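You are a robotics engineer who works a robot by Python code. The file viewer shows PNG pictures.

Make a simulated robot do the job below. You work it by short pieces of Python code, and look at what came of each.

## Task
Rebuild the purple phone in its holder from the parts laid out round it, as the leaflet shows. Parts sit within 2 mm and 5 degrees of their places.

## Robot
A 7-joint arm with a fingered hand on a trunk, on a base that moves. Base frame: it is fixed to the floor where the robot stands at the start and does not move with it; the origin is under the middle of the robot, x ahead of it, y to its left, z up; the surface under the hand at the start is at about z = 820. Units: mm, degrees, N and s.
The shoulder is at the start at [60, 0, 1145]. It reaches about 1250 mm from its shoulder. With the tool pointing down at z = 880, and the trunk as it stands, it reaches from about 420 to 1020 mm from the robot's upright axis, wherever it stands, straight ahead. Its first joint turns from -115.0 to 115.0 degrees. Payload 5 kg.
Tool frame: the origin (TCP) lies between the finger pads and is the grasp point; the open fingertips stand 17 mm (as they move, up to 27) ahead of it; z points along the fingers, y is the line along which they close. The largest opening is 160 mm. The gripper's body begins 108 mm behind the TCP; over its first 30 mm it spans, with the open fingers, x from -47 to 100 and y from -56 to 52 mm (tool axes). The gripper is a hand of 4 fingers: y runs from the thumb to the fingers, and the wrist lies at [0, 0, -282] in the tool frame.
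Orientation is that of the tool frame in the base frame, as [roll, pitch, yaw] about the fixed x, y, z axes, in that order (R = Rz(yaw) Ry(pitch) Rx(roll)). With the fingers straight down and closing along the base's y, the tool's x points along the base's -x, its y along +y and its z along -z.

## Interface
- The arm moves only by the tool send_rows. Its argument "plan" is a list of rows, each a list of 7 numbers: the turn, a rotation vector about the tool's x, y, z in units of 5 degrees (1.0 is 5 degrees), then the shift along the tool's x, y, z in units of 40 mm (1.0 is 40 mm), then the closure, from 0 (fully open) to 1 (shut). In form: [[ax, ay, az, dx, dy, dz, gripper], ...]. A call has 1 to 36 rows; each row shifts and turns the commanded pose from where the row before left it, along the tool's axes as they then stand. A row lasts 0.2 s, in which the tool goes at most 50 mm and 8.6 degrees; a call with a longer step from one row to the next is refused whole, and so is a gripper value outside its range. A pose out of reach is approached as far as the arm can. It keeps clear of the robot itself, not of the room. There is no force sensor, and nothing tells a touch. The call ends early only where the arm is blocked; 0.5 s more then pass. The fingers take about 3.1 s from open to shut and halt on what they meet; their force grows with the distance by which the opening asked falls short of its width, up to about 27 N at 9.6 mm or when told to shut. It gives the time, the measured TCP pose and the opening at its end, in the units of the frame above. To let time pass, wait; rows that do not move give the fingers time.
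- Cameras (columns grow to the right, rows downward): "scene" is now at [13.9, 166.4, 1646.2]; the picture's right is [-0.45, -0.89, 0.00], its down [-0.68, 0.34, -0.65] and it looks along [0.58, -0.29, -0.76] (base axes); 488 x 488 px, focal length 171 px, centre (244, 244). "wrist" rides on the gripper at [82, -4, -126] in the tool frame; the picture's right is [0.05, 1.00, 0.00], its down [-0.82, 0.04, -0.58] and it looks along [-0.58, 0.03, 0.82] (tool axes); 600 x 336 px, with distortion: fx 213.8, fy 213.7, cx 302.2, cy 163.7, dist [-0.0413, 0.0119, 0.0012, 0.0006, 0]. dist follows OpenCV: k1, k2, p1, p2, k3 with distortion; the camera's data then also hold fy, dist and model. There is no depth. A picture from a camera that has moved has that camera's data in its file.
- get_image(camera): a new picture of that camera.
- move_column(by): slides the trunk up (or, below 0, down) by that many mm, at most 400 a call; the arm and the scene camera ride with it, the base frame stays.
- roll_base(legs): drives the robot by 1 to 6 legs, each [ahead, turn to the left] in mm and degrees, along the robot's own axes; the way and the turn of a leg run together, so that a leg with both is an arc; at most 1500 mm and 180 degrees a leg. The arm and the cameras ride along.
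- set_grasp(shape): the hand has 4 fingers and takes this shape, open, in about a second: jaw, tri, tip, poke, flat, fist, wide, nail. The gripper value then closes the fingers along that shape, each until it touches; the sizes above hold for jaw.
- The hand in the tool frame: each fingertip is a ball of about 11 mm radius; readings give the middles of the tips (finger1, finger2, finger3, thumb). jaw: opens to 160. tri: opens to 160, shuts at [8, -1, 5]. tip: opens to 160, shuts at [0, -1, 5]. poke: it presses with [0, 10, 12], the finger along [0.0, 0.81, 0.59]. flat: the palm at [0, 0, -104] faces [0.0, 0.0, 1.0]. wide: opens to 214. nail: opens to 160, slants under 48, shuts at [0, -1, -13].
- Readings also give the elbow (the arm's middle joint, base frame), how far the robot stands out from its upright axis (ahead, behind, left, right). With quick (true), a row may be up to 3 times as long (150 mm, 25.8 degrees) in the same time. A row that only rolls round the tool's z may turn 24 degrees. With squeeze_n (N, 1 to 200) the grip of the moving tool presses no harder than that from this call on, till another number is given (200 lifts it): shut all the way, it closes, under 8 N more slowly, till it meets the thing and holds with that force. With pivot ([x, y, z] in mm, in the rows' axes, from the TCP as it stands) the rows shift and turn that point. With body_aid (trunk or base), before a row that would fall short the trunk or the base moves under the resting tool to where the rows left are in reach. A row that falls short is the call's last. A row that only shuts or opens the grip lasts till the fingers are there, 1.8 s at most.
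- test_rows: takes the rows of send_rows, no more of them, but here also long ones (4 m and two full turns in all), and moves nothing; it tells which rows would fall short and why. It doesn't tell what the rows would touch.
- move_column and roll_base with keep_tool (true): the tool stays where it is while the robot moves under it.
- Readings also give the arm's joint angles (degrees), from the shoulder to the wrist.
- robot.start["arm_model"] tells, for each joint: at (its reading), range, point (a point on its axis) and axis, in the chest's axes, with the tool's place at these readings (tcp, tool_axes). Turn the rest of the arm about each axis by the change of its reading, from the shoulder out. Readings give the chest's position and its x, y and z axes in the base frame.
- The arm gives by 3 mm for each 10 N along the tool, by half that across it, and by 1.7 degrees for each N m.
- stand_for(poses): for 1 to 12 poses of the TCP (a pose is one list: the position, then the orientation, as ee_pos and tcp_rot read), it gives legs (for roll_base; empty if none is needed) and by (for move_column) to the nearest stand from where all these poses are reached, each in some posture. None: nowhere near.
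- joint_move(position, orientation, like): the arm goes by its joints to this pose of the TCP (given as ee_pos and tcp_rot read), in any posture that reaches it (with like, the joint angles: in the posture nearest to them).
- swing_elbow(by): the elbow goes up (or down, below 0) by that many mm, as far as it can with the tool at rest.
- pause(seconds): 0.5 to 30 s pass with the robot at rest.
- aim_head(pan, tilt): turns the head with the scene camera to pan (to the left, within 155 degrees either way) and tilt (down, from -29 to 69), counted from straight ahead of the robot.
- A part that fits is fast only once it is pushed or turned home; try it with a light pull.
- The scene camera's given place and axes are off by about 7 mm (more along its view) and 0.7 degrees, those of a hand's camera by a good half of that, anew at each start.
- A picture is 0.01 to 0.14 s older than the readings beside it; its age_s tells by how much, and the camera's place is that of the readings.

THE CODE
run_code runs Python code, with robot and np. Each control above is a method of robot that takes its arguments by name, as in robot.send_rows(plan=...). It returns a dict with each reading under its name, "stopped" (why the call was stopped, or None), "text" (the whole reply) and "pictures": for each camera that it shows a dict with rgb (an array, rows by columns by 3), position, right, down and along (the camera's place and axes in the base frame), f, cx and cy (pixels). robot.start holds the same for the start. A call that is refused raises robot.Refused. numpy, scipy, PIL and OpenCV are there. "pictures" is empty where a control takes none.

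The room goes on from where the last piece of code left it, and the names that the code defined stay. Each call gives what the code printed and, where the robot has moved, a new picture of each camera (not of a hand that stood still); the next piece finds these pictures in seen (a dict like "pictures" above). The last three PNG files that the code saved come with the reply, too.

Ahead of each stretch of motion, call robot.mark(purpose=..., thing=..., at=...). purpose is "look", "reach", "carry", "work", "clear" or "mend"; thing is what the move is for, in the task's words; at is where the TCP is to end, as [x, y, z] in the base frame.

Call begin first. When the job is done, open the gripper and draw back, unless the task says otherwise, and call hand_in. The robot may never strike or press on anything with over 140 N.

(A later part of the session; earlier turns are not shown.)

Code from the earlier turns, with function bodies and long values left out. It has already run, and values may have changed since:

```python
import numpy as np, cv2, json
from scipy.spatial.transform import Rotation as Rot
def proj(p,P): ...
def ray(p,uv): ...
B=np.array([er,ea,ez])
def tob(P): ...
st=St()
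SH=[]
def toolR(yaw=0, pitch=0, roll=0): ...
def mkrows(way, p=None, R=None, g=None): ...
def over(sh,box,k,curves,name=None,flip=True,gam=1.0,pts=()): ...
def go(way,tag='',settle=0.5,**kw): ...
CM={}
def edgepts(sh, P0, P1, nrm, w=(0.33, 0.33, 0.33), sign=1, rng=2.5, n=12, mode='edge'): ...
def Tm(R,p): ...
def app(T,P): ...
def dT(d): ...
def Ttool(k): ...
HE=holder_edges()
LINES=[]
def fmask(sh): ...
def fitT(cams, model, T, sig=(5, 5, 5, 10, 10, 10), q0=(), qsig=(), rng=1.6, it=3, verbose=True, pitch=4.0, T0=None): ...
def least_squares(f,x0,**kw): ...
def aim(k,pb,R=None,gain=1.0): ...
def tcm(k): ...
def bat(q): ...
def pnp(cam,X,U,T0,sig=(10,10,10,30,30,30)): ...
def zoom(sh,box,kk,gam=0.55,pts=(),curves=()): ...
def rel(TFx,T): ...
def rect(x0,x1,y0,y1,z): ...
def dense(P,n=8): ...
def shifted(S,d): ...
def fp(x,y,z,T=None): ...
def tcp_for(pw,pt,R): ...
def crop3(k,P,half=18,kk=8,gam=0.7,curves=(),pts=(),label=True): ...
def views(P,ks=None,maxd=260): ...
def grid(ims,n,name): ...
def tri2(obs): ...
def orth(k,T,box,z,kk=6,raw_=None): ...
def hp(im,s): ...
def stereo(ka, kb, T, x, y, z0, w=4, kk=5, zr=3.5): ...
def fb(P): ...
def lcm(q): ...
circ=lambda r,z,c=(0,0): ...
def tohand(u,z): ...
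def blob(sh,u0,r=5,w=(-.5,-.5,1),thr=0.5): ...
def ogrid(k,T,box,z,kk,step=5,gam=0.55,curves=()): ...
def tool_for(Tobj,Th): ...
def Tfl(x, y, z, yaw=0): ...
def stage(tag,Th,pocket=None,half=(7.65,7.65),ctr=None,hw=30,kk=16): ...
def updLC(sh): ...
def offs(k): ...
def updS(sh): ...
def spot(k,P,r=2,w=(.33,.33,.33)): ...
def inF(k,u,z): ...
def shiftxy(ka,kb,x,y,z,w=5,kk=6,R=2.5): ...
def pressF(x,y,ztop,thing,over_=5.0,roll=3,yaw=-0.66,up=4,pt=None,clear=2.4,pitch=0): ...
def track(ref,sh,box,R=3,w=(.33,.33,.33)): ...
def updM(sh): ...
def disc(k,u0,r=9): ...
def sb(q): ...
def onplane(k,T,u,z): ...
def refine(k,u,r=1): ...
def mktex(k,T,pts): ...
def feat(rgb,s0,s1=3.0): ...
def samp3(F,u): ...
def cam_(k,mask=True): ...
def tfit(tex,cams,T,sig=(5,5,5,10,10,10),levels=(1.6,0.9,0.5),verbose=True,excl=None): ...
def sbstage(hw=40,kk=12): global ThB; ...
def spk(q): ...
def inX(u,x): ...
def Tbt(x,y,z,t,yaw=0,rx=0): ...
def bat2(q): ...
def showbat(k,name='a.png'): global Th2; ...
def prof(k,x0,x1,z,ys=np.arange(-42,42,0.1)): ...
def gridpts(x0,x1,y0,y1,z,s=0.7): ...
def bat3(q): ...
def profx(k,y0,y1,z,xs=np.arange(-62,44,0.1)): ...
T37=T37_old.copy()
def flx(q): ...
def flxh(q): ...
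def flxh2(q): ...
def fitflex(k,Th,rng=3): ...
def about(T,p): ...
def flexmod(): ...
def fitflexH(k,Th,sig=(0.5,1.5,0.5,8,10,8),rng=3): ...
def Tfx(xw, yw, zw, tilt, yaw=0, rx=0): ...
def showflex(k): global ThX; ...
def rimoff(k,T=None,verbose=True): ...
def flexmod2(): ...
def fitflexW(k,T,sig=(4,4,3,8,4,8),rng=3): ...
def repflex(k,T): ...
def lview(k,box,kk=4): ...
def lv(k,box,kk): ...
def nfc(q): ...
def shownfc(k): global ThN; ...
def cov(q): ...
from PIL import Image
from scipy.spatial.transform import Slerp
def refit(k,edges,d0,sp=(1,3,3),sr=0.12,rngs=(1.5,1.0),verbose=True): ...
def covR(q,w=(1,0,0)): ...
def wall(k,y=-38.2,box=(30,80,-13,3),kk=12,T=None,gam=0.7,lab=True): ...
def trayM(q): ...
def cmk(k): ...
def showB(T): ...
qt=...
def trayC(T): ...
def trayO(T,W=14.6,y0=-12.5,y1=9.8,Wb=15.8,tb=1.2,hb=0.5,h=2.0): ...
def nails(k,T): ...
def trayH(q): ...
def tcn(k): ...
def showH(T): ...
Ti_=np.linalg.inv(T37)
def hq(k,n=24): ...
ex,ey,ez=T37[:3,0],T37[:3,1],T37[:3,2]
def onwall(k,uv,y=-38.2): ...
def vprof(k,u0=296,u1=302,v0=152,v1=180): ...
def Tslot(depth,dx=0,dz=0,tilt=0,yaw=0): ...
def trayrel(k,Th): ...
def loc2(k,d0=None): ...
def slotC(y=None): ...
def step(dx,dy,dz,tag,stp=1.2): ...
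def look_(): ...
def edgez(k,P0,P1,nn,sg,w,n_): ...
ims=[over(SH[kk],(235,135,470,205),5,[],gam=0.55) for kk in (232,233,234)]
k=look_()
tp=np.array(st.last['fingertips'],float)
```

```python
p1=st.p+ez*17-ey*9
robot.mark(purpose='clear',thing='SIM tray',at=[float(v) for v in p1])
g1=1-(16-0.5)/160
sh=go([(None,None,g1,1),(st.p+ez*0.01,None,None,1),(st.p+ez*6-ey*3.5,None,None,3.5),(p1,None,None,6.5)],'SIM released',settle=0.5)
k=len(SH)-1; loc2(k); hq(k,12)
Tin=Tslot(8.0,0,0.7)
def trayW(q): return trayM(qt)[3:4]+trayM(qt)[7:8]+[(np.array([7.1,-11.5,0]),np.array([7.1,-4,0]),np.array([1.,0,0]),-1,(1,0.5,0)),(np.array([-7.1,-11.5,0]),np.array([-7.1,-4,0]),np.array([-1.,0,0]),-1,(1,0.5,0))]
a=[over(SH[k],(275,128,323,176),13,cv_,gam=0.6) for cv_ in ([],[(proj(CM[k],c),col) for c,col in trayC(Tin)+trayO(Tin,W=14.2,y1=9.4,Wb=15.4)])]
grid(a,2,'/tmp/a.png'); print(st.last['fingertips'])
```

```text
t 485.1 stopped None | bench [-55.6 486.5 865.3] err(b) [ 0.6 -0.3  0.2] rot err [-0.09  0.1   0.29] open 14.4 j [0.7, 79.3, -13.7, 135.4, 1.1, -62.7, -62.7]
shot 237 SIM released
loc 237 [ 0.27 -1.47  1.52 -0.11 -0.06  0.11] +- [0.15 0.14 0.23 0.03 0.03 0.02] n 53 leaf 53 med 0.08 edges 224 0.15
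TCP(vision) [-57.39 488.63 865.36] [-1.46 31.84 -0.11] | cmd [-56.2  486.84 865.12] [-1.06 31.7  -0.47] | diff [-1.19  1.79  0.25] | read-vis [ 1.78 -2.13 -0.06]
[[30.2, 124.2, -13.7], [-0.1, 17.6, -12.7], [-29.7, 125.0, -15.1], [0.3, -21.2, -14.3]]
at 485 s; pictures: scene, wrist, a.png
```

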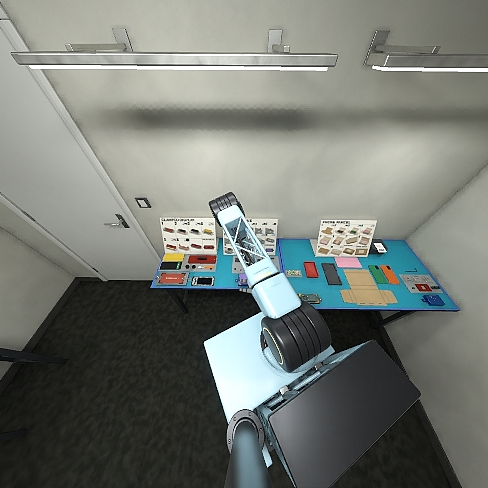

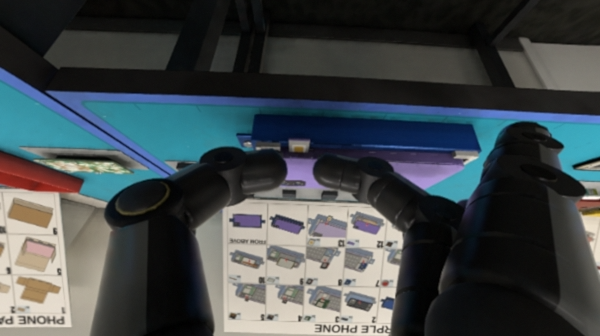

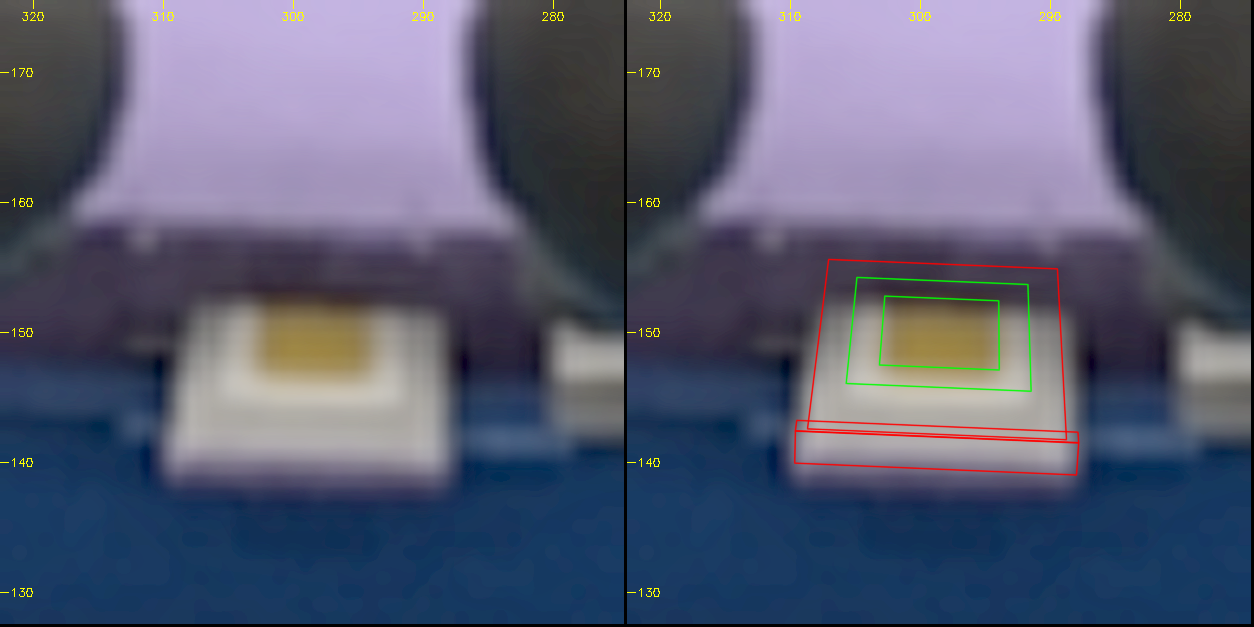

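```python
k=237
Rp=toolR(-90.7,0,17); gP=1-(40-0.5)/160
PT=np.array([0,-33.2+10.4,-2.3])
pP=tcp_for(fp(54,-58.0,-6.6),PT,Rp); print(tob(pP))
offp=B.T@np.array([1.5,-2.0,-0.3])
pPc=pP+offp
sl=Slerp([0,1],Rot.from_matrix([st.R,Rp])); p0=st.p.copy(); g0=st.g; way=[]; N=13
pH=pPc+ez*15
for i in range(1,N+1):
    u=i/N; hv=u*u*(3-2*u)
    p=p0+(pH-p0)*hv; p[2]+=5*np.sin(np.pi*u)
    way.append((p,sl(u).as_matrix(),g0+(gP-g0)*min(1,u*1.5),50,8.5))
way+=[(pPc+ez*6,None,None,4.5),(pPc,None,None,2)]
rows,_,_,_=mkrows(way); print(len(rows))
for w in way[:13:1]:
    T_=Tm(w[1],w[0]-offp); o_=160*(1-w[2]); P=app(Ti_@T_,np.array([[30,123,-13],[-30,123,-13],[0,11+o_/2,-12.5],[0,-13-o_/2,-14.2],[82,-4,-126]])); print(P.round().astype(int).tolist())
print(robot.test_rows(plan=rows)['text'])
```

```text
[-56.45558682 508.3066846  853.8204628 ]
18
[[-73, -72, 12], [-66, -21, 42], [33, -59, 22], [75, -65, 22], [43, -189, 77]]
[[-74, -57, 19], [-59, -7, 49], [32, -55, 25], [75, -66, 22], [32, -186, 81]]
[[-73, -42, 27], [-52, 7, 54], [31, -51, 27], [76, -67, 22], [22, -180, 86]]
[[-70, -26, 34], [-42, 20, 60], [31, -46, 30], [76, -69, 22], [12, -173, 90]]
[[-65, -10, 41], [-31, 33, 64], [31, -40, 32], [75, -70, 22], [3, -165, 95]]
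[[-59, 5, 46], [-19, 45, 67], [32, -35, 34], [74, -70, 22], [-6, -156, 101]]
[[-51, 20, 51], [-6, 55, 70], [34, -29, 35], [73, -71, 21], [-13, -145, 106]]
[[-41, 33, 55], [8, 64, 71], [36, -24, 36], [71, -72, 21], [-19, -134, 111]]
[[-30, 46, 59], [23, 71, 71], [39, -19, 37], [68, -72, 20], [-23, -123, 115]]
[[-18, 57, 61], [38, 76, 70], [42, -15, 37], [65, -72, 19], [-27, -111, 120]]
[[-5, 66, 62], [53, 79, 68], [46, -12, 36], [61, -72, 18], [-29, -99, 124]]
[[9, 73, 62], [69, 80, 65], [50, -11, 35], [58, -71, 18], [-29, -87, 128]]
[[24, 78, 61], [84, 78, 61], [54, -10, 34], [54, -71, 17], [-28, -76, 132]]
every row is in reach
fingertips at the last pose, as now bent (base frame): [[592.0, -204.0, 904.0], [489.0, -185.0, 871.0], [565.0, -258.0, 905.0], [455.0, -167.0, 861.0]]
at 485 s; pictures: scene, wrist
```

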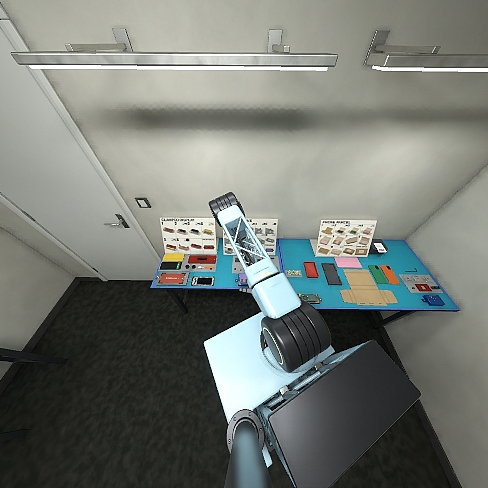

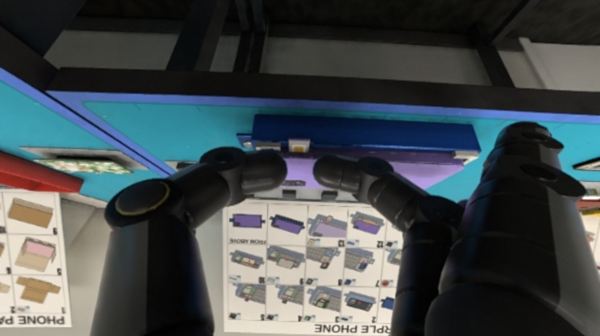

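```python
way=[(w[0]-ey*1.0*min(1,(i+1)/6),)+tuple(w[1:]) for i,w in enumerate(way)]
robot.mark(purpose='reach',thing='SIM tray',at=[float(v) for v in pPc-ey])
sh=go(way,'behind SIM bar',settle=0.5,squeeze_n=12)
k=len(SH)-1; SH[k]['mask']=fmask(SH[k]); hq(k,12) if k in CM else None
refit(k,LINES+[HE[8],HE[10],HE[12],HE[14],HE[2],HE[6],HE[0],HE[4]],np.zeros(6),sp=(1,1,1),rngs=(3,1.5,1.0)); hq(k,12)
print(st.last['fingertips'])
Image.fromarray(SH[k]['rgb']).resize((1200,672),Image.LANCZOS).save('/tmp/w.png')
Tin=Tslot(8.0,0,1.2,tilt=5)
cv_=[(proj(CM[k],c),col) for c,col in trayC(Tin)+trayO(Tin,W=14.2,y1=9.4,Wb=15.4)+[(np.array([h[0],h[1]]),(0,255,255)) for h in HE]]
a=[over(SH[k],(245,125,315,195),9,c_,gam=0.6,flip=False) for c_ in ([],cv_)]
grid(a,2,'/tmp/a.png')
```

```text
t 489.7 stopped None | bench [-55.4 504.4 855.8] err(b) [-0.4 -0.9  2.3] rot err [-0.2  -0.03  0.1 ] open 37.0 j [35.4, 71.6, 11.5, 129.6, 14.6, -39.1, -18.8]
shot 238 behind SIM bar
refit [ 1.02  1.54 -1.25  0.04 -0.05 -0.05] +- [0.17 0.21 0.3  0.06 0.04 0.04]
   [-160.  483.  821.] 32 -0.0
   [-160.  492.  821.] 35 0.03
   [-106.  606.  822.] 18 0.0
   [-70. 769. 822.] 30 -0.01
   [-33. 500. 851.] 5 0.47
   [-23. 512. 851.] 8 0.01
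TCP(vision) [-58.27 505.89 855.48] [-90.8   -0.13  17.21] | cmd [-54.97 505.31 853.52] [-90.7   0.   17. ] | diff [-3.3   0.58  1.96] | read-vis [ 2.9  -1.5   0.32]
[[30.2, 124.2, -13.7], [0.3, 30.2, -12.7], [-29.7, 125.0, -15.1], [0.0, -31.7, -14.5]]
at 490 s; pictures: scene, wrist, w.png, a.png
```

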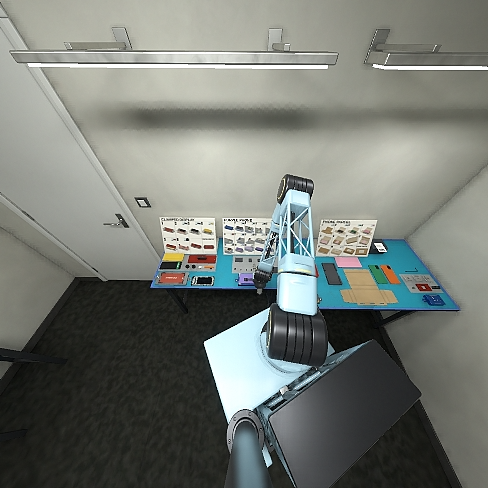

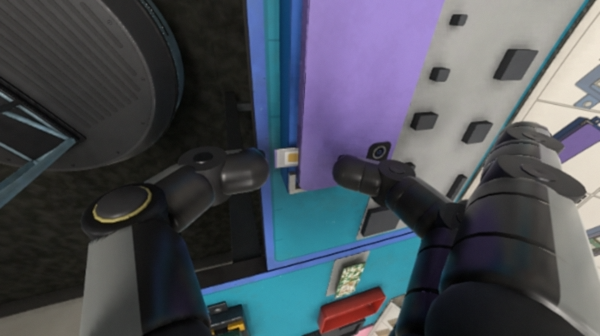

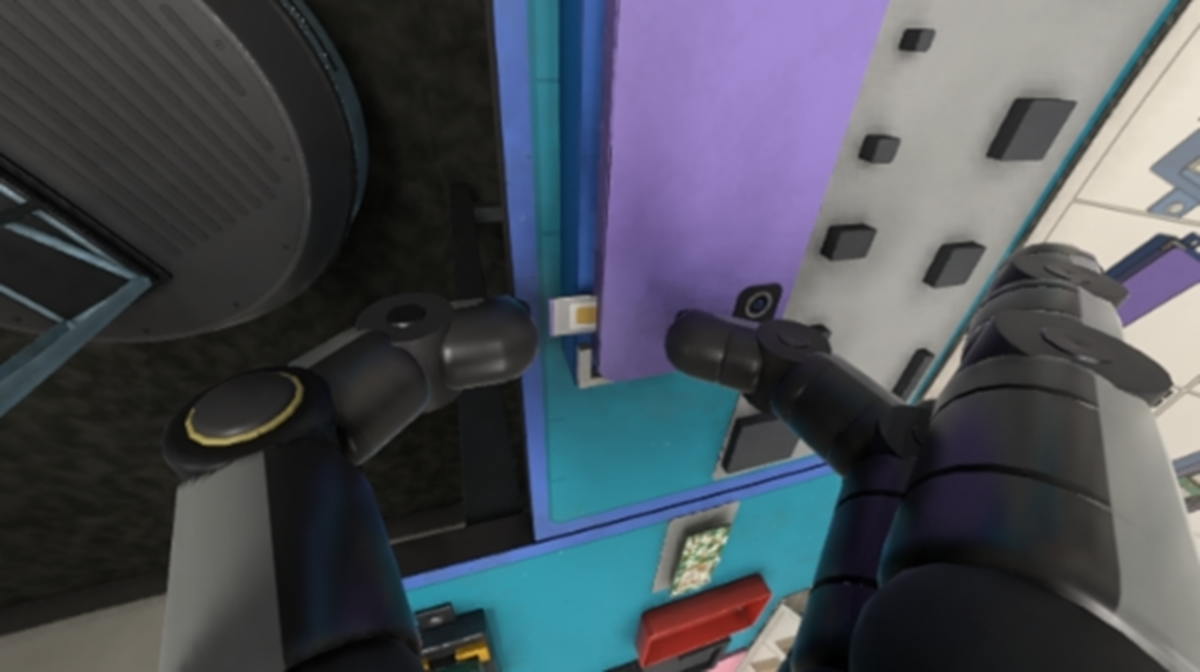

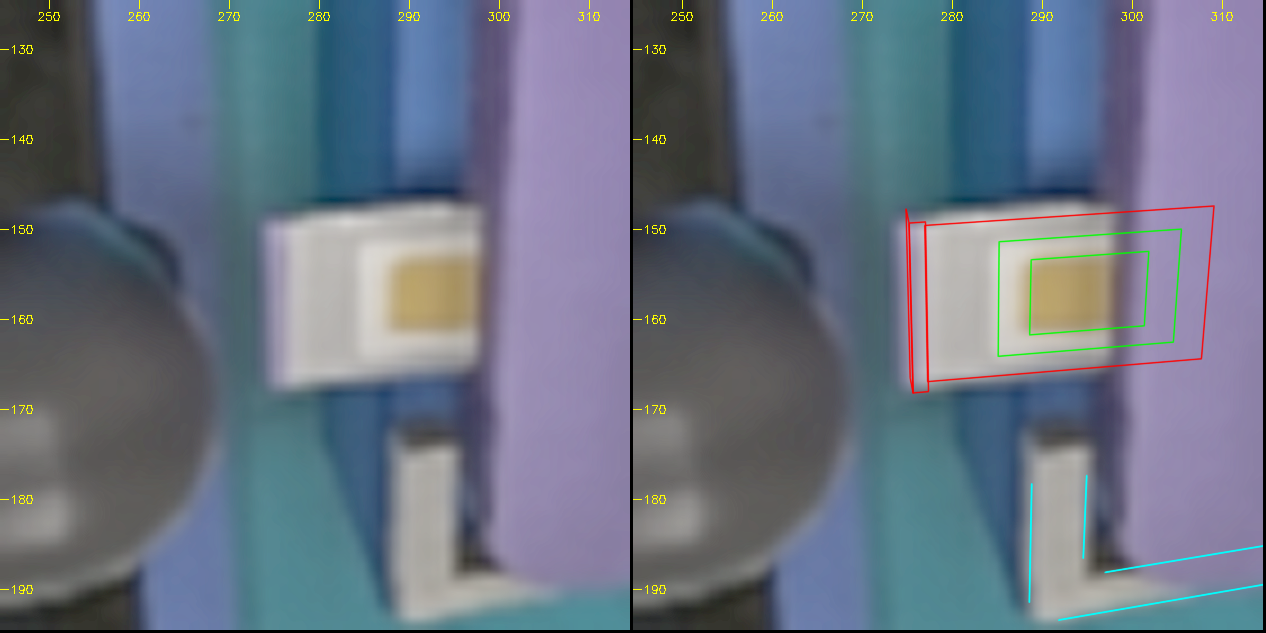

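```python
def trayP(q):
    cx_,cy_,kx,ky=qt; S_=lambda a,b,n,sg,w:(np.array(a,float),np.array(b,float),np.array(n,float),sg,w)
    G=(.33,.33,.33); Bl=(-0.5,-0.3,1)
    return [S_([cx_,-3.5,0],[cx_,1,0],[1,0,0],1,Bl),S_([-cx_,-3.5,0],[-cx_,1,0],[-1,0,0],1,Bl),S_([-2.4,-cy_,0],[2.4,-cy_,0],[0,-1,0],1,Bl),S_([-4,-ky,0],[4,-ky,0],[0,-1,0],-1,G),
            S_([-5,-12.5,0.3],[5,-12.5,0.3],[0,1,0],1,(0,1,-0.7))]
cs=[CM[kk]|{'mask':None} for kk in (237,238)]
Tin2=fitT(cs,trayP,Tslot(7.2,0,1.0,tilt=3.5),sig=(1,1,1,2.5,0.5,1),rng=1.5,it=4,pitch=1.0,verbose=2)
print(rel(T37,Tin2)); print('tip, at wall, bar face (mid-plane):',app(Ti_@Tin2,np.array([[0,9.4,-0.5],[0,2.2,-0.5],[0,-13.7,-0.5]])).round(2).tolist())
k=238
def thumbtip(k):
    tp=np.array(SH[k]['tips'],float); return app(Ti_@Ttool(k),np.array([[0,tp[3][1]+10.4,-2.3],[0,tp[3][1],-14.2]])).round(2)
print('thumb nail tip, ball',thumbtip(k).tolist())
a=[over(SH[kk],bx,13,[(proj(CM[kk],c),col) for c,col in trayC(Tin2)+trayO(Tin2,W=14.2,y1=9.4,Wb=15.4)],gam=0.6,flip=fl,pts=[(proj(CM[kk],app(T37,thumbtip(238))),(255,255,0))]) for kk,bx,fl in ((237,(275,122,323,170),True),(238,(255,135,303,183),False))]
grid(a,2,'/tmp/a.png')
```

```text
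fitT n 60 med 0.09 sd [0.07 0.05 0.11 0.67 0.46 0.63] q [] [(0, 0, -0.1), (0, 1, -0.2), (0, 2, -0.2), (0, 3, -0.1), (0, 4, -0.1), (1, 0, -0.1), (1, 1, 0.1), (1, 2, 0.3), (1, 3, 0.0), (1, 4, 0.1)]
in frame: [ 54.04 -39.7   -5.46] ang [-0.4  -0.13  5.04]
tip, at wall, bar face (mid-plane): [[54.11, -30.29, -5.13], [54.06, -37.46, -5.76], [53.95, -53.3, -7.16]]
thumb nail tip, ball [[52.16, -58.99, -4.58], [52.14, -72.43, 3.73]]
at 490 s; pictures: a.png
```

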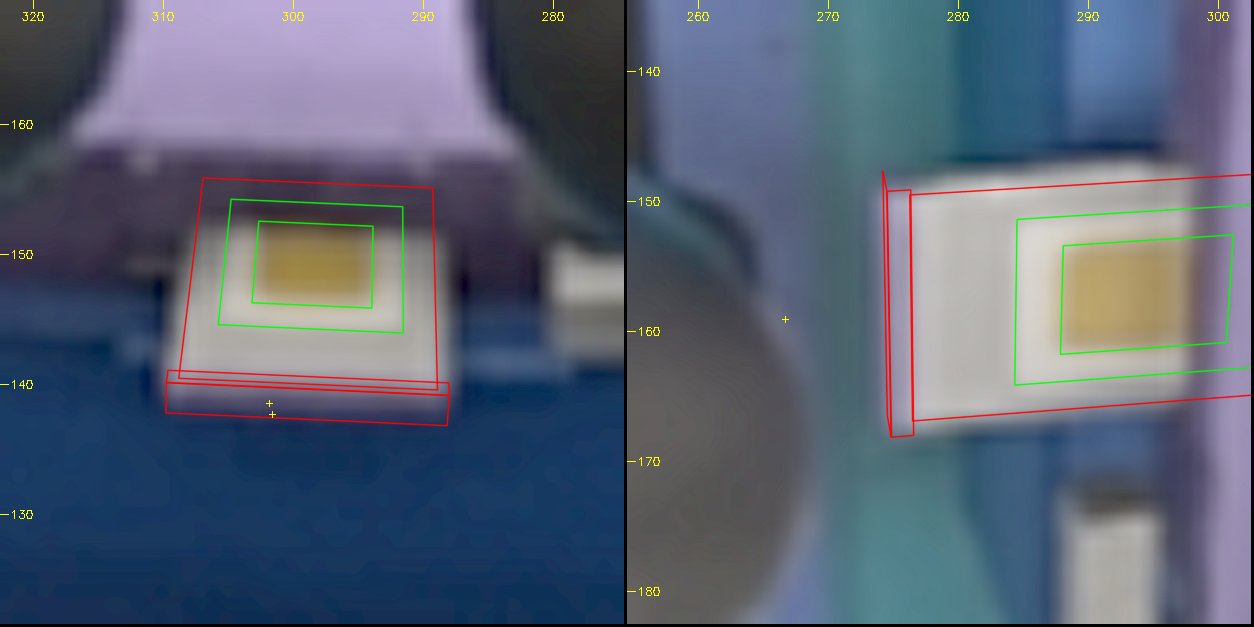

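```python
robot.mark(purpose='work',thing='SIM tray',at=[float(v) for v in st.p+ey*24-ez*1.0+ex*1.8])
def look2():
    k=len(SH)-1; SH[k]['mask']=fmask(SH[k])
    refit(k,LINES+[HE[2],HE[6],HE[0],HE[4]],np.zeros(6),sp=(1,1,1),rngs=(3,1.5,1.0),verbose=False); hq(k,8)
    print('thumb nail tip, ball',thumbtip(k).tolist(),SH[k]['tips'][3]); return k
sh=go([(st.p+ex*1.6+ey*1.5-ez*1.7,None,None,1.5),(st.p+ex*1.6+ey*4.0-ez*1.7,None,None,1.3)],'nail at bar',settle=0.5)
k=look2()
a=[over(SH[k],(245,130,305,190),11,c_,gam=0.6,flip=False) for c_ in ([],[(proj(CM[k],c),col) for c,col in trayC(Tin2)+trayO(Tin2,W=14.2,y1=9.4,Wb=15.4)+[(np.array([h[0],h[1]]),(0,255,255)) for h in HE]])]
grid(a,2,'/tmp/a.png')
T_=fitT([CM[k]|{'mask':None}],trayP,Tin2,sig=(1,1,1,0.5,0.5,1),rng=1.5,it=3,pitch=1.0); print(rel(T37,T_))
```

```text
t 491.4 stopped None | bench [-51.7 510.8 850.9] err(b) [ 1.7  1.5 -0.9] rot err [-0.2  -0.03  0.1 ] open 37.0 j [35.5, 71.8, 11.3, 128.7, 14.4, -38.4, -18.9]
shot 239 nail at bar
TCP(vision) [-55.97 511.15 852.04] [-90.83  -0.13  17.21] | cmd [-53.32 509.29 851.82] [-90.7   0.   17. ] | diff [-2.65  1.86  0.21] | read-vis [ 4.31 -0.32 -1.14]
thumb nail tip, ball [[54.4, -53.71, -8.03], [54.37, -67.15, 0.29]] [0.0, -31.7, -14.5]
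fitT n 30 med 0.13 sd [0.47 0.08 0.69 0.5  0.48 0.67] q [] 
in frame: [ 54.6  -39.63  -6.48] ang [-0.87 -0.08  5.01]
at 491 s; pictures: scene, wrist, a.png
```

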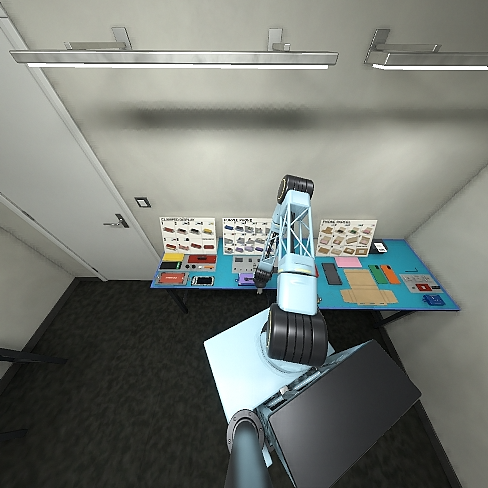

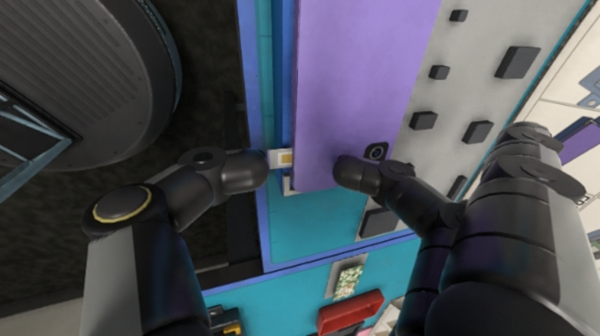

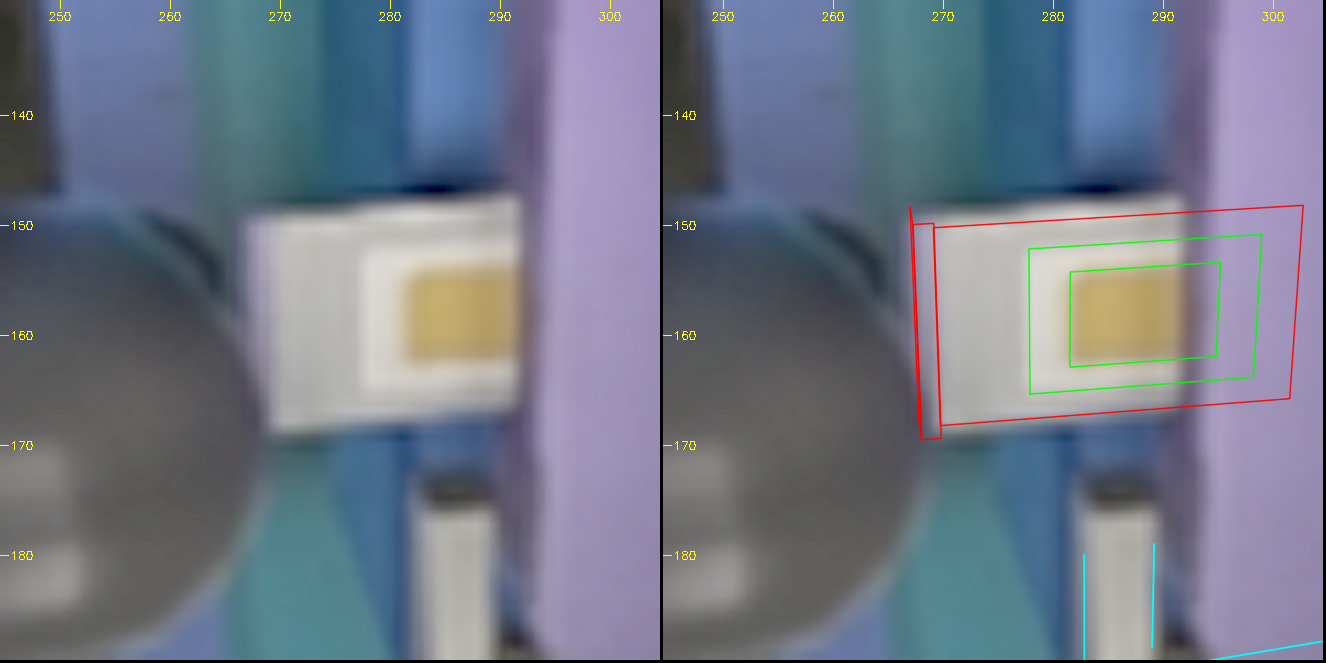

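```python
sh=go([(st.p+ez*1.1,None,None,1.2)],'nail level',settle=0.5)
k=look2()
zt=thumbtip(k)[0][2]
if -7.3<zt<-6.0:
    rise=-5.5-zt
    sh=go([(st.p+ey*1.2,None,None,1.2),(st.p+ey*4.2+ez*rise*0.8,None,None,1.1),(st.p+ey*6.5+ez*rise,None,None,1.2)],'push SIM 1',settle=0.5)
    k=look2()
a=[over(SH[k],(245,130,305,190),11,c_,gam=0.6,flip=False) for c_ in ([],[(proj(CM[k],c),col) for c,col in trayC(Tin2)+trayO(Tin2,W=14.2,y1=9.4,Wb=15.4)+[(np.array([h[0],h[1]]),(0,255,255)) for h in HE]])]
grid(a,2,'/tmp/a.png')
```

```text
t 492.3 stopped None | bench [-50.9 509.1 853.6] err(b) [ 2.4 -0.2  0.7] rot err [-0.2  -0.03  0.1 ] open 37.0 j [35.5, 71.6, 11.3, 128.9, 14.4, -38.4, -18.9]
shot 240 nail level
TCP(vision) [-55.74 511.16 853.8 ] [-90.81  -0.16  17.25] | cmd [-53.32 509.29 852.92] [-90.7   0.   17. ] | diff [-2.42  1.87  0.87] | read-vis [ 4.85 -2.08 -0.2 ]
thumb nail tip, ball [[54.62, -53.69, -6.28], [54.61, -67.13, 2.02]] [0.0, -31.7, -14.5]
t 494.4 stopped None | bench [-51.7 515.4 855.5] err(b) [ 1.5 -0.4  1.8] rot err [-0.1  -0.03  0.1 ] open 39.4 j [35.4, 71.1, 11.2, 128.4, 14.6, -37.4, -19.0]
shot 241 push SIM 1
TCP(vision) [-54.58 516.95 854.69] [-90.82  -0.12  17.29] | cmd [-53.24 515.79 853.71] [-90.7   0.   17. ] | diff [-1.34  1.17  0.97] | read-vis [ 2.88 -1.57  0.81]
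thumb nail tip, ball [[55.72, -47.87, -5.42], [55.69, -61.33, 2.88]] [0.0, -31.7, -14.5]
at 494 s; pictures: scene, wrist, a.png
```

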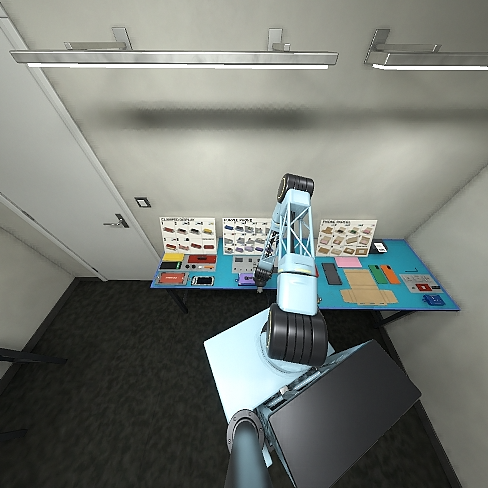

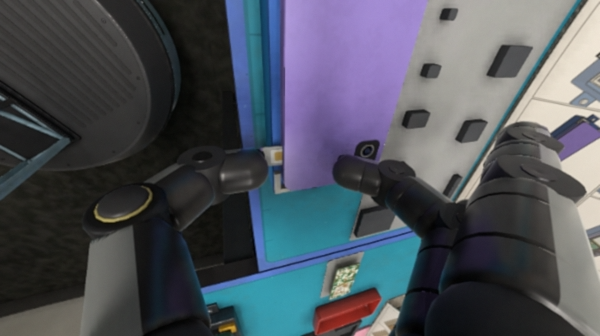

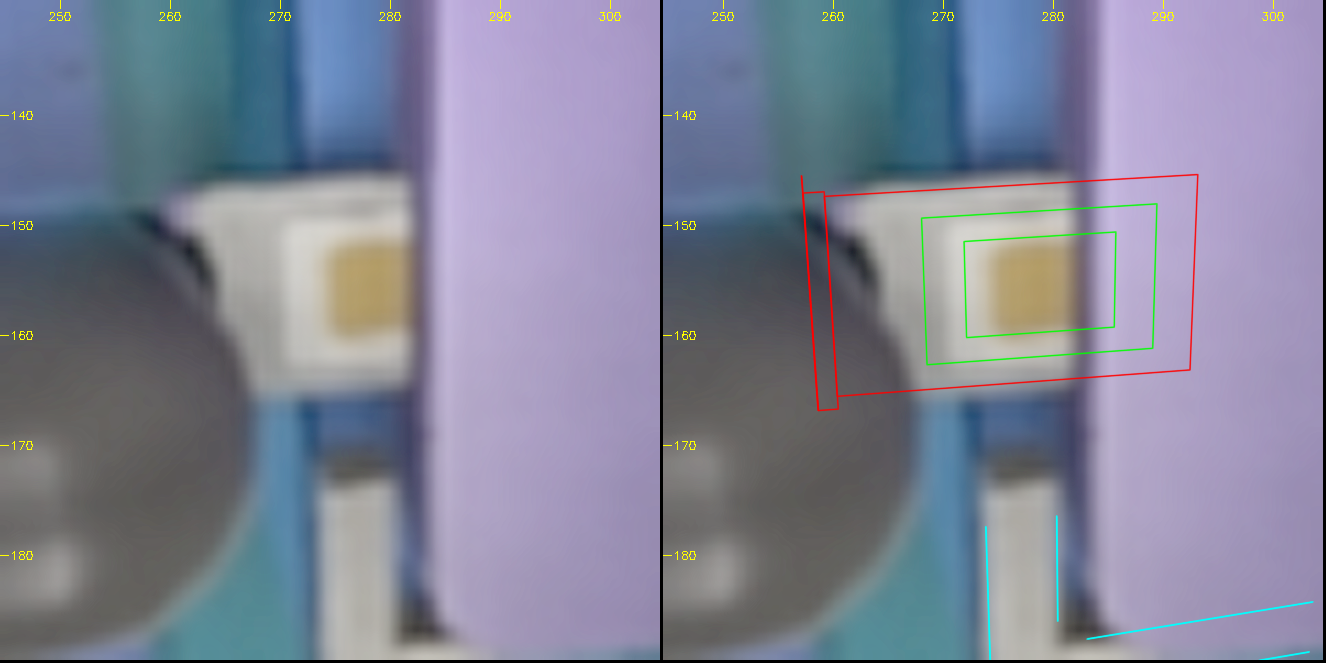

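```python
robot.mark(purpose='mend',thing='SIM tray',at=[float(v) for v in st.p-ey*5.5-ez*1.5-ex*1.2])
p0=st.p.copy()
sh=go([(p0+ez*1.6,None,None,1.6),(p0+ez*1.6-ey*6.5-ex*1.0,None,None,2.4),(p0-ez*1.2-ey*6.5-ex*1.0,None,None,1.5),(p0-ez*1.2-ey*5.2-ex*1.0,None,None,1.5)],'nail behind bar',settle=0.5)
k=look2()
T_=fitT([CM[k]|{'mask':None}],trayP,Tin2@dT(np.array([0,1.6,0,-0.9,0,0])),sig=(1,1.5,0.2,0.3,0.5,1),rng=1.5,it=3,pitch=1.0); print(rel(T37,T_),app(Ti_@T_,np.array([[0,9.4,-0.5],[0,-13.7,-0.5]])).round(2).tolist())
a=[over(SH[k],(245,130,305,190),11,c_,gam=0.6,flip=False) for c_ in ([],[(proj(CM[k],c),col) for c,col in trayC(T_)+trayO(T_,W=14.2,y1=9.4,Wb=15.4)+[(np.array([h[0],h[1]]),(0,255,255)) for h in HE]])]
grid(a,2,'/tmp/a.png')
```

```text
t 496.3 stopped None | bench [-52.4 510.  852.4] err(b) [ 1.9 -0.6 -0.1] rot err [-0.2  -0.03  0.1 ] open 40.0 j [35.4, 71.5, 11.3, 128.9, 14.4, -38.3, -18.8]
shot 242 nail behind bar
TCP(vision) [-56.62 511.57 854.68] [-90.81  -0.13  17.12] | cmd [-54.3  510.6  852.51] [-90.7   0.   17. ] | diff [-2.31  0.97  2.18] | read-vis [ 4.25 -1.55 -2.28]
thumb nail tip, ball [[53.74, -53.58, -5.44], [53.72, -67.0, 2.9]] [0.2, -32.0, -13.9]
fitT n 30 med 0.08 sd [0.15 0.04 0.2  0.3  0.48 0.66] q [] 
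in frame: [ 54.1  -38.21  -5.36] ang [-0.4  -0.15  4.12] [[54.17, -28.8, -5.19], [54.01, -51.84, -6.84]]
at 496 s; pictures: scene, wrist, a.png
```

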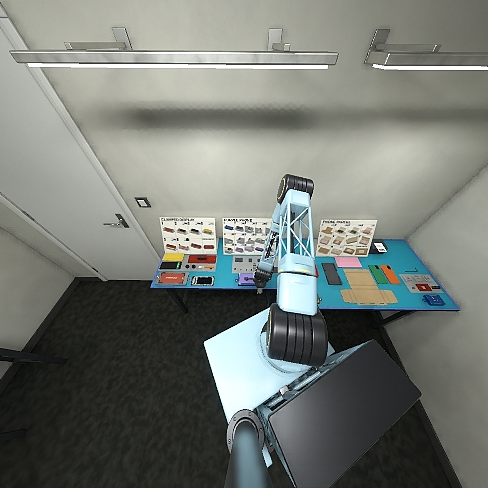

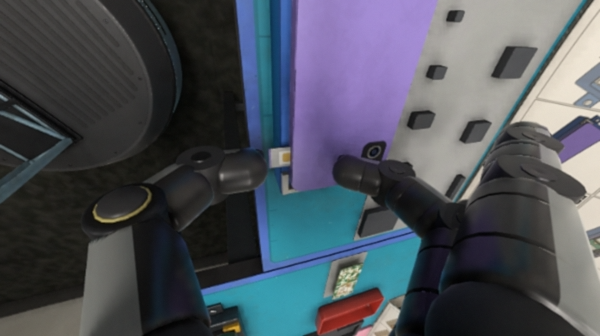

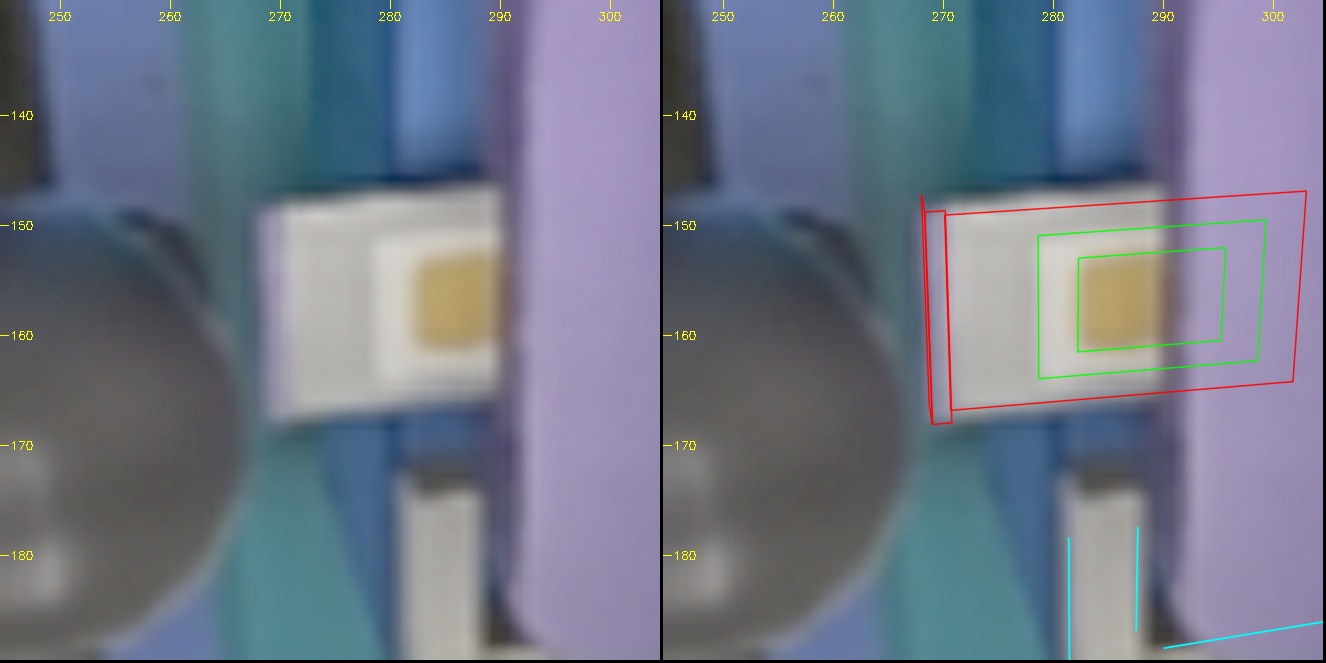

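```python
p0=st.p.copy()
sh=go([(p0-ez*2.6,None,None,1.3),(p0-ez*2.61,None,None,1),(p0-ez*0.55+ey*0.8,None,None,1.1)],'nail from below',settle=0.5)
k=look2()
a=[over(SH[k],(245,130,305,190),11,c_,gam=0.6,flip=False) for c_ in ([],[(proj(CM[k],c),col) for c,col in trayC(T_)+trayO(T_,W=14.2,y1=9.4,Wb=15.4)+[(np.array([h[0],h[1]]),(0,255,255)) for h in HE]])]
grid(a,2,'/tmp/a.png')
```

```text
t 498.1 stopped None | bench [-53.5 511.4 853.5] err(b) [ 0.8 -0.   1.5] rot err [-0.2  -0.03  0.1 ] open 40.0 j [35.2, 71.6, 11.2, 128.6, 14.5, -38.1, -18.8]
shot 243 nail from below
TCP(vision) [-57.83 512.91 853.22] [-90.79  -0.13  17.11] | cmd [-54.3  511.4  851.96] [-90.7   0.   17. ] | diff [-3.54  1.5   1.26] | read-vis [ 4.35 -1.55  0.28]
thumb nail tip, ball [[52.52, -52.26, -6.91], [52.51, -65.69, 1.43]] [0.2, -32.0, -13.9]
at 498 s; pictures: scene, wrist, a.png
```

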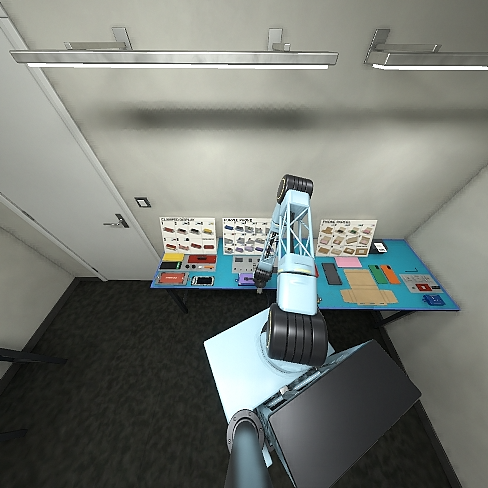

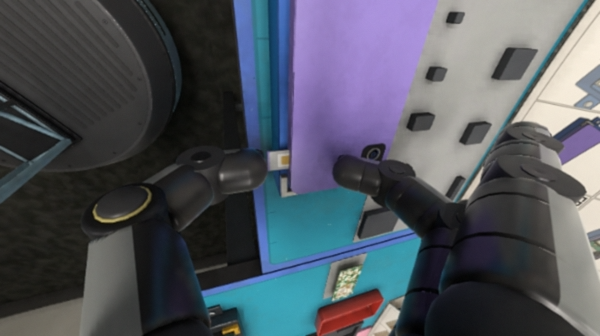

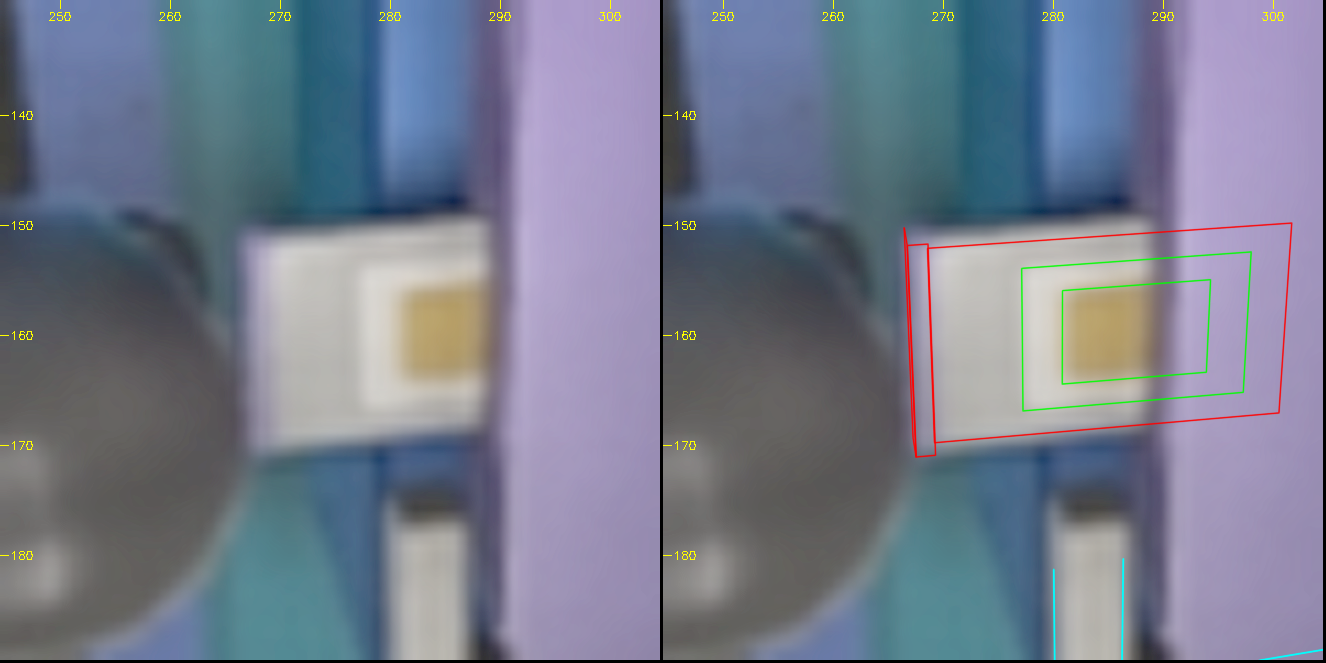

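```python
robot.mark(purpose='work',thing='SIM tray',at=[float(v) for v in st.p+ey*18+ez*0.8])
p0=st.p.copy()
sh=go([(p0+ey*2.2+ex*0.4,None,None,1.1),(p0+ey*6+ez*0.4+ex*0.6,None,None,1.3)],'push SIM 2',settle=0.5)
k=look2()
def trayfit(k,T0,dy):
    T=fitT([CM[k]|{'mask':None}],lambda q:[trayP(q)[i] for i in (2,3)],T0@dT(np.array([0,dy,0,0,0,0])),sig=(0.3,3,0.2,0.3,0.5,1),rng=1.5,it=3,pitch=1.0); print(rel(T37,T),app(Ti_@T,np.array([[0,9.4,-0.5],[0,-13.7,-0.5]])).round(2).tolist()); return T
T3=T_@dT(np.array([0,4.0,0,-1.2,0,0]))
a=[over(SH[k],(245,130,305,190),11,c_,gam=0.6,flip=False) for c_ in ([],[(proj(CM[k],c),col) for c,col in trayC(T3)+trayO(T3,W=14.2,y1=9.4,Wb=15.4)+[(np.array([h[0],h[1]]),(0,255,255)) for h in HE]])]
grid(a,2,'/tmp/a.png')
```

```text
t 500.0 stopped None | bench [-51.6 516.7 851.8] err(b) [ 2.1 -0.7 -0.6] rot err [-0.2  -0.03  0.1 ] open 40.0 j [35.2, 71.4, 11.1, 128.1, 14.5, -37.4, -18.9]
shot 244 push SIM 2
TCP(vision) [-55.56 518.24 852.68] [-90.82  -0.12  17.3 ] | cmd [-53.62 517.39 852.37] [-90.7   0.   17. ] | diff [-1.94  0.84  0.31] | read-vis [ 4.01 -1.56 -0.88]
thumb nail tip, ball [[54.72, -46.89, -7.52], [54.69, -60.34, 0.77]] [0.2, -32.0, -13.9]
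at 500 s; pictures: scene, wrist, a.png
```

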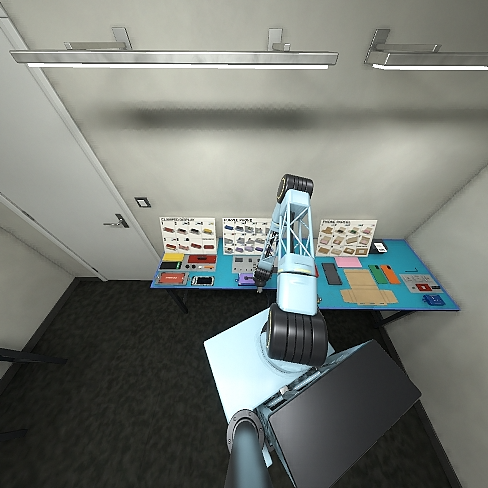

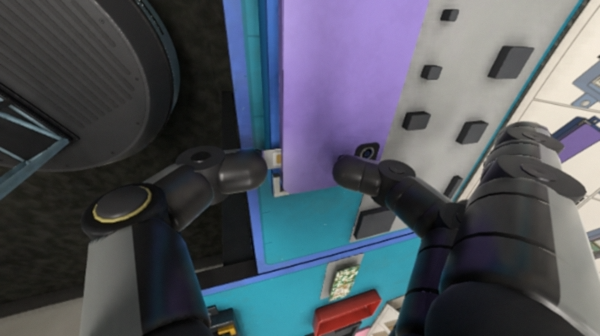

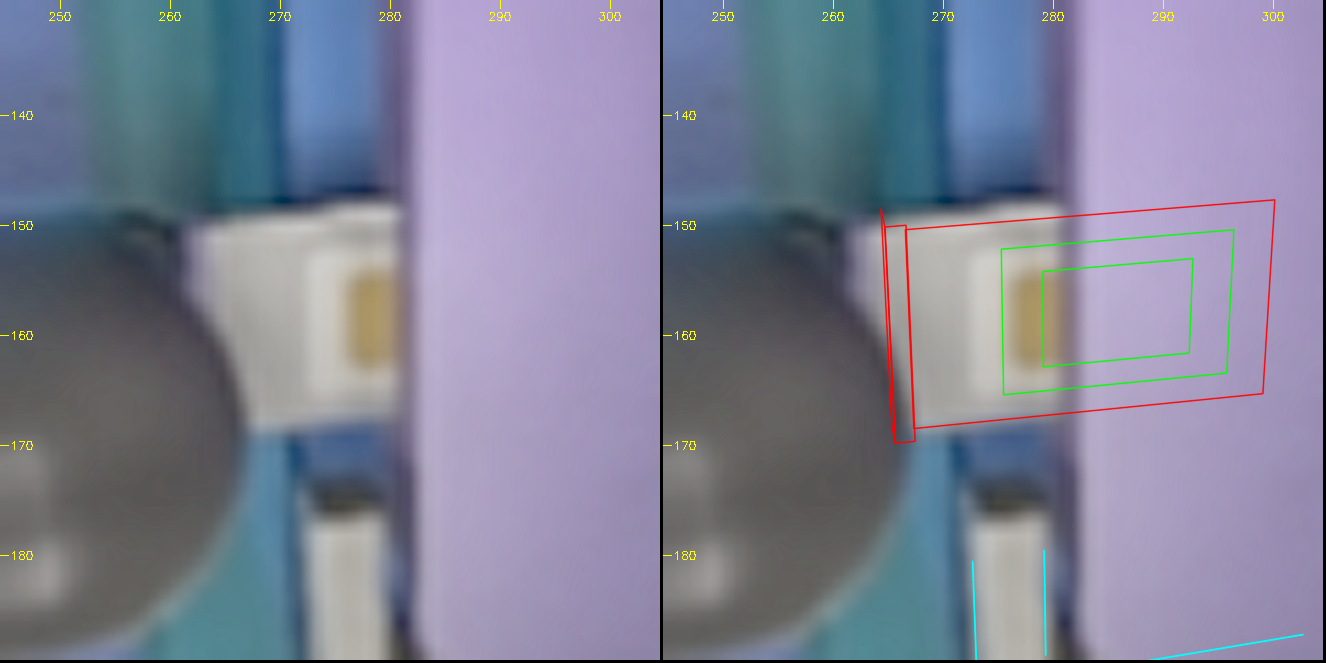

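```python
p0=st.p.copy()
sh=go([(p0+ey*8.3+ez*0.1,None,None,1.4)],'push SIM 3',settle=0.5)
k=look2()
T3=Tslot(19.0,0,0.65)
a=[over(SH[k],(240,130,300,190),11,c_,gam=0.6,flip=False) for c_ in ([],[(proj(CM[k],c),col) for c,col in trayC(T3)+trayO(T3,W=14.2,y1=9.4,Wb=15.4)+[(np.array([h[0],h[1]]),(0,255,255)) for h in HE]])]
grid(a,2,'/tmp/a.png')
```

```text
t 502.0 stopped None | bench [-50.  525.9 852. ] err(b) [ 3.5  0.2 -0.5] rot err [-0.2  -0.03  0.1 ] open 40.0 j [35.1, 71.1, 10.9, 127.1, 14.7, -36.2, -19.0]
shot 245 push SIM 3
TCP(vision) [-54.82 526.85 852.73] [-90.83  -0.11  17.23] | cmd [-53.52 525.69 852.48] [-90.7   0.   17. ] | diff [-1.3   1.16  0.25] | read-vis [ 4.79 -0.92 -0.73]
thumb nail tip, ball [[55.36, -38.27, -7.46], [55.33, -51.72, 0.85]] [0.2, -32.0, -13.9]
at 502 s; pictures: scene, wrist, a.png
```

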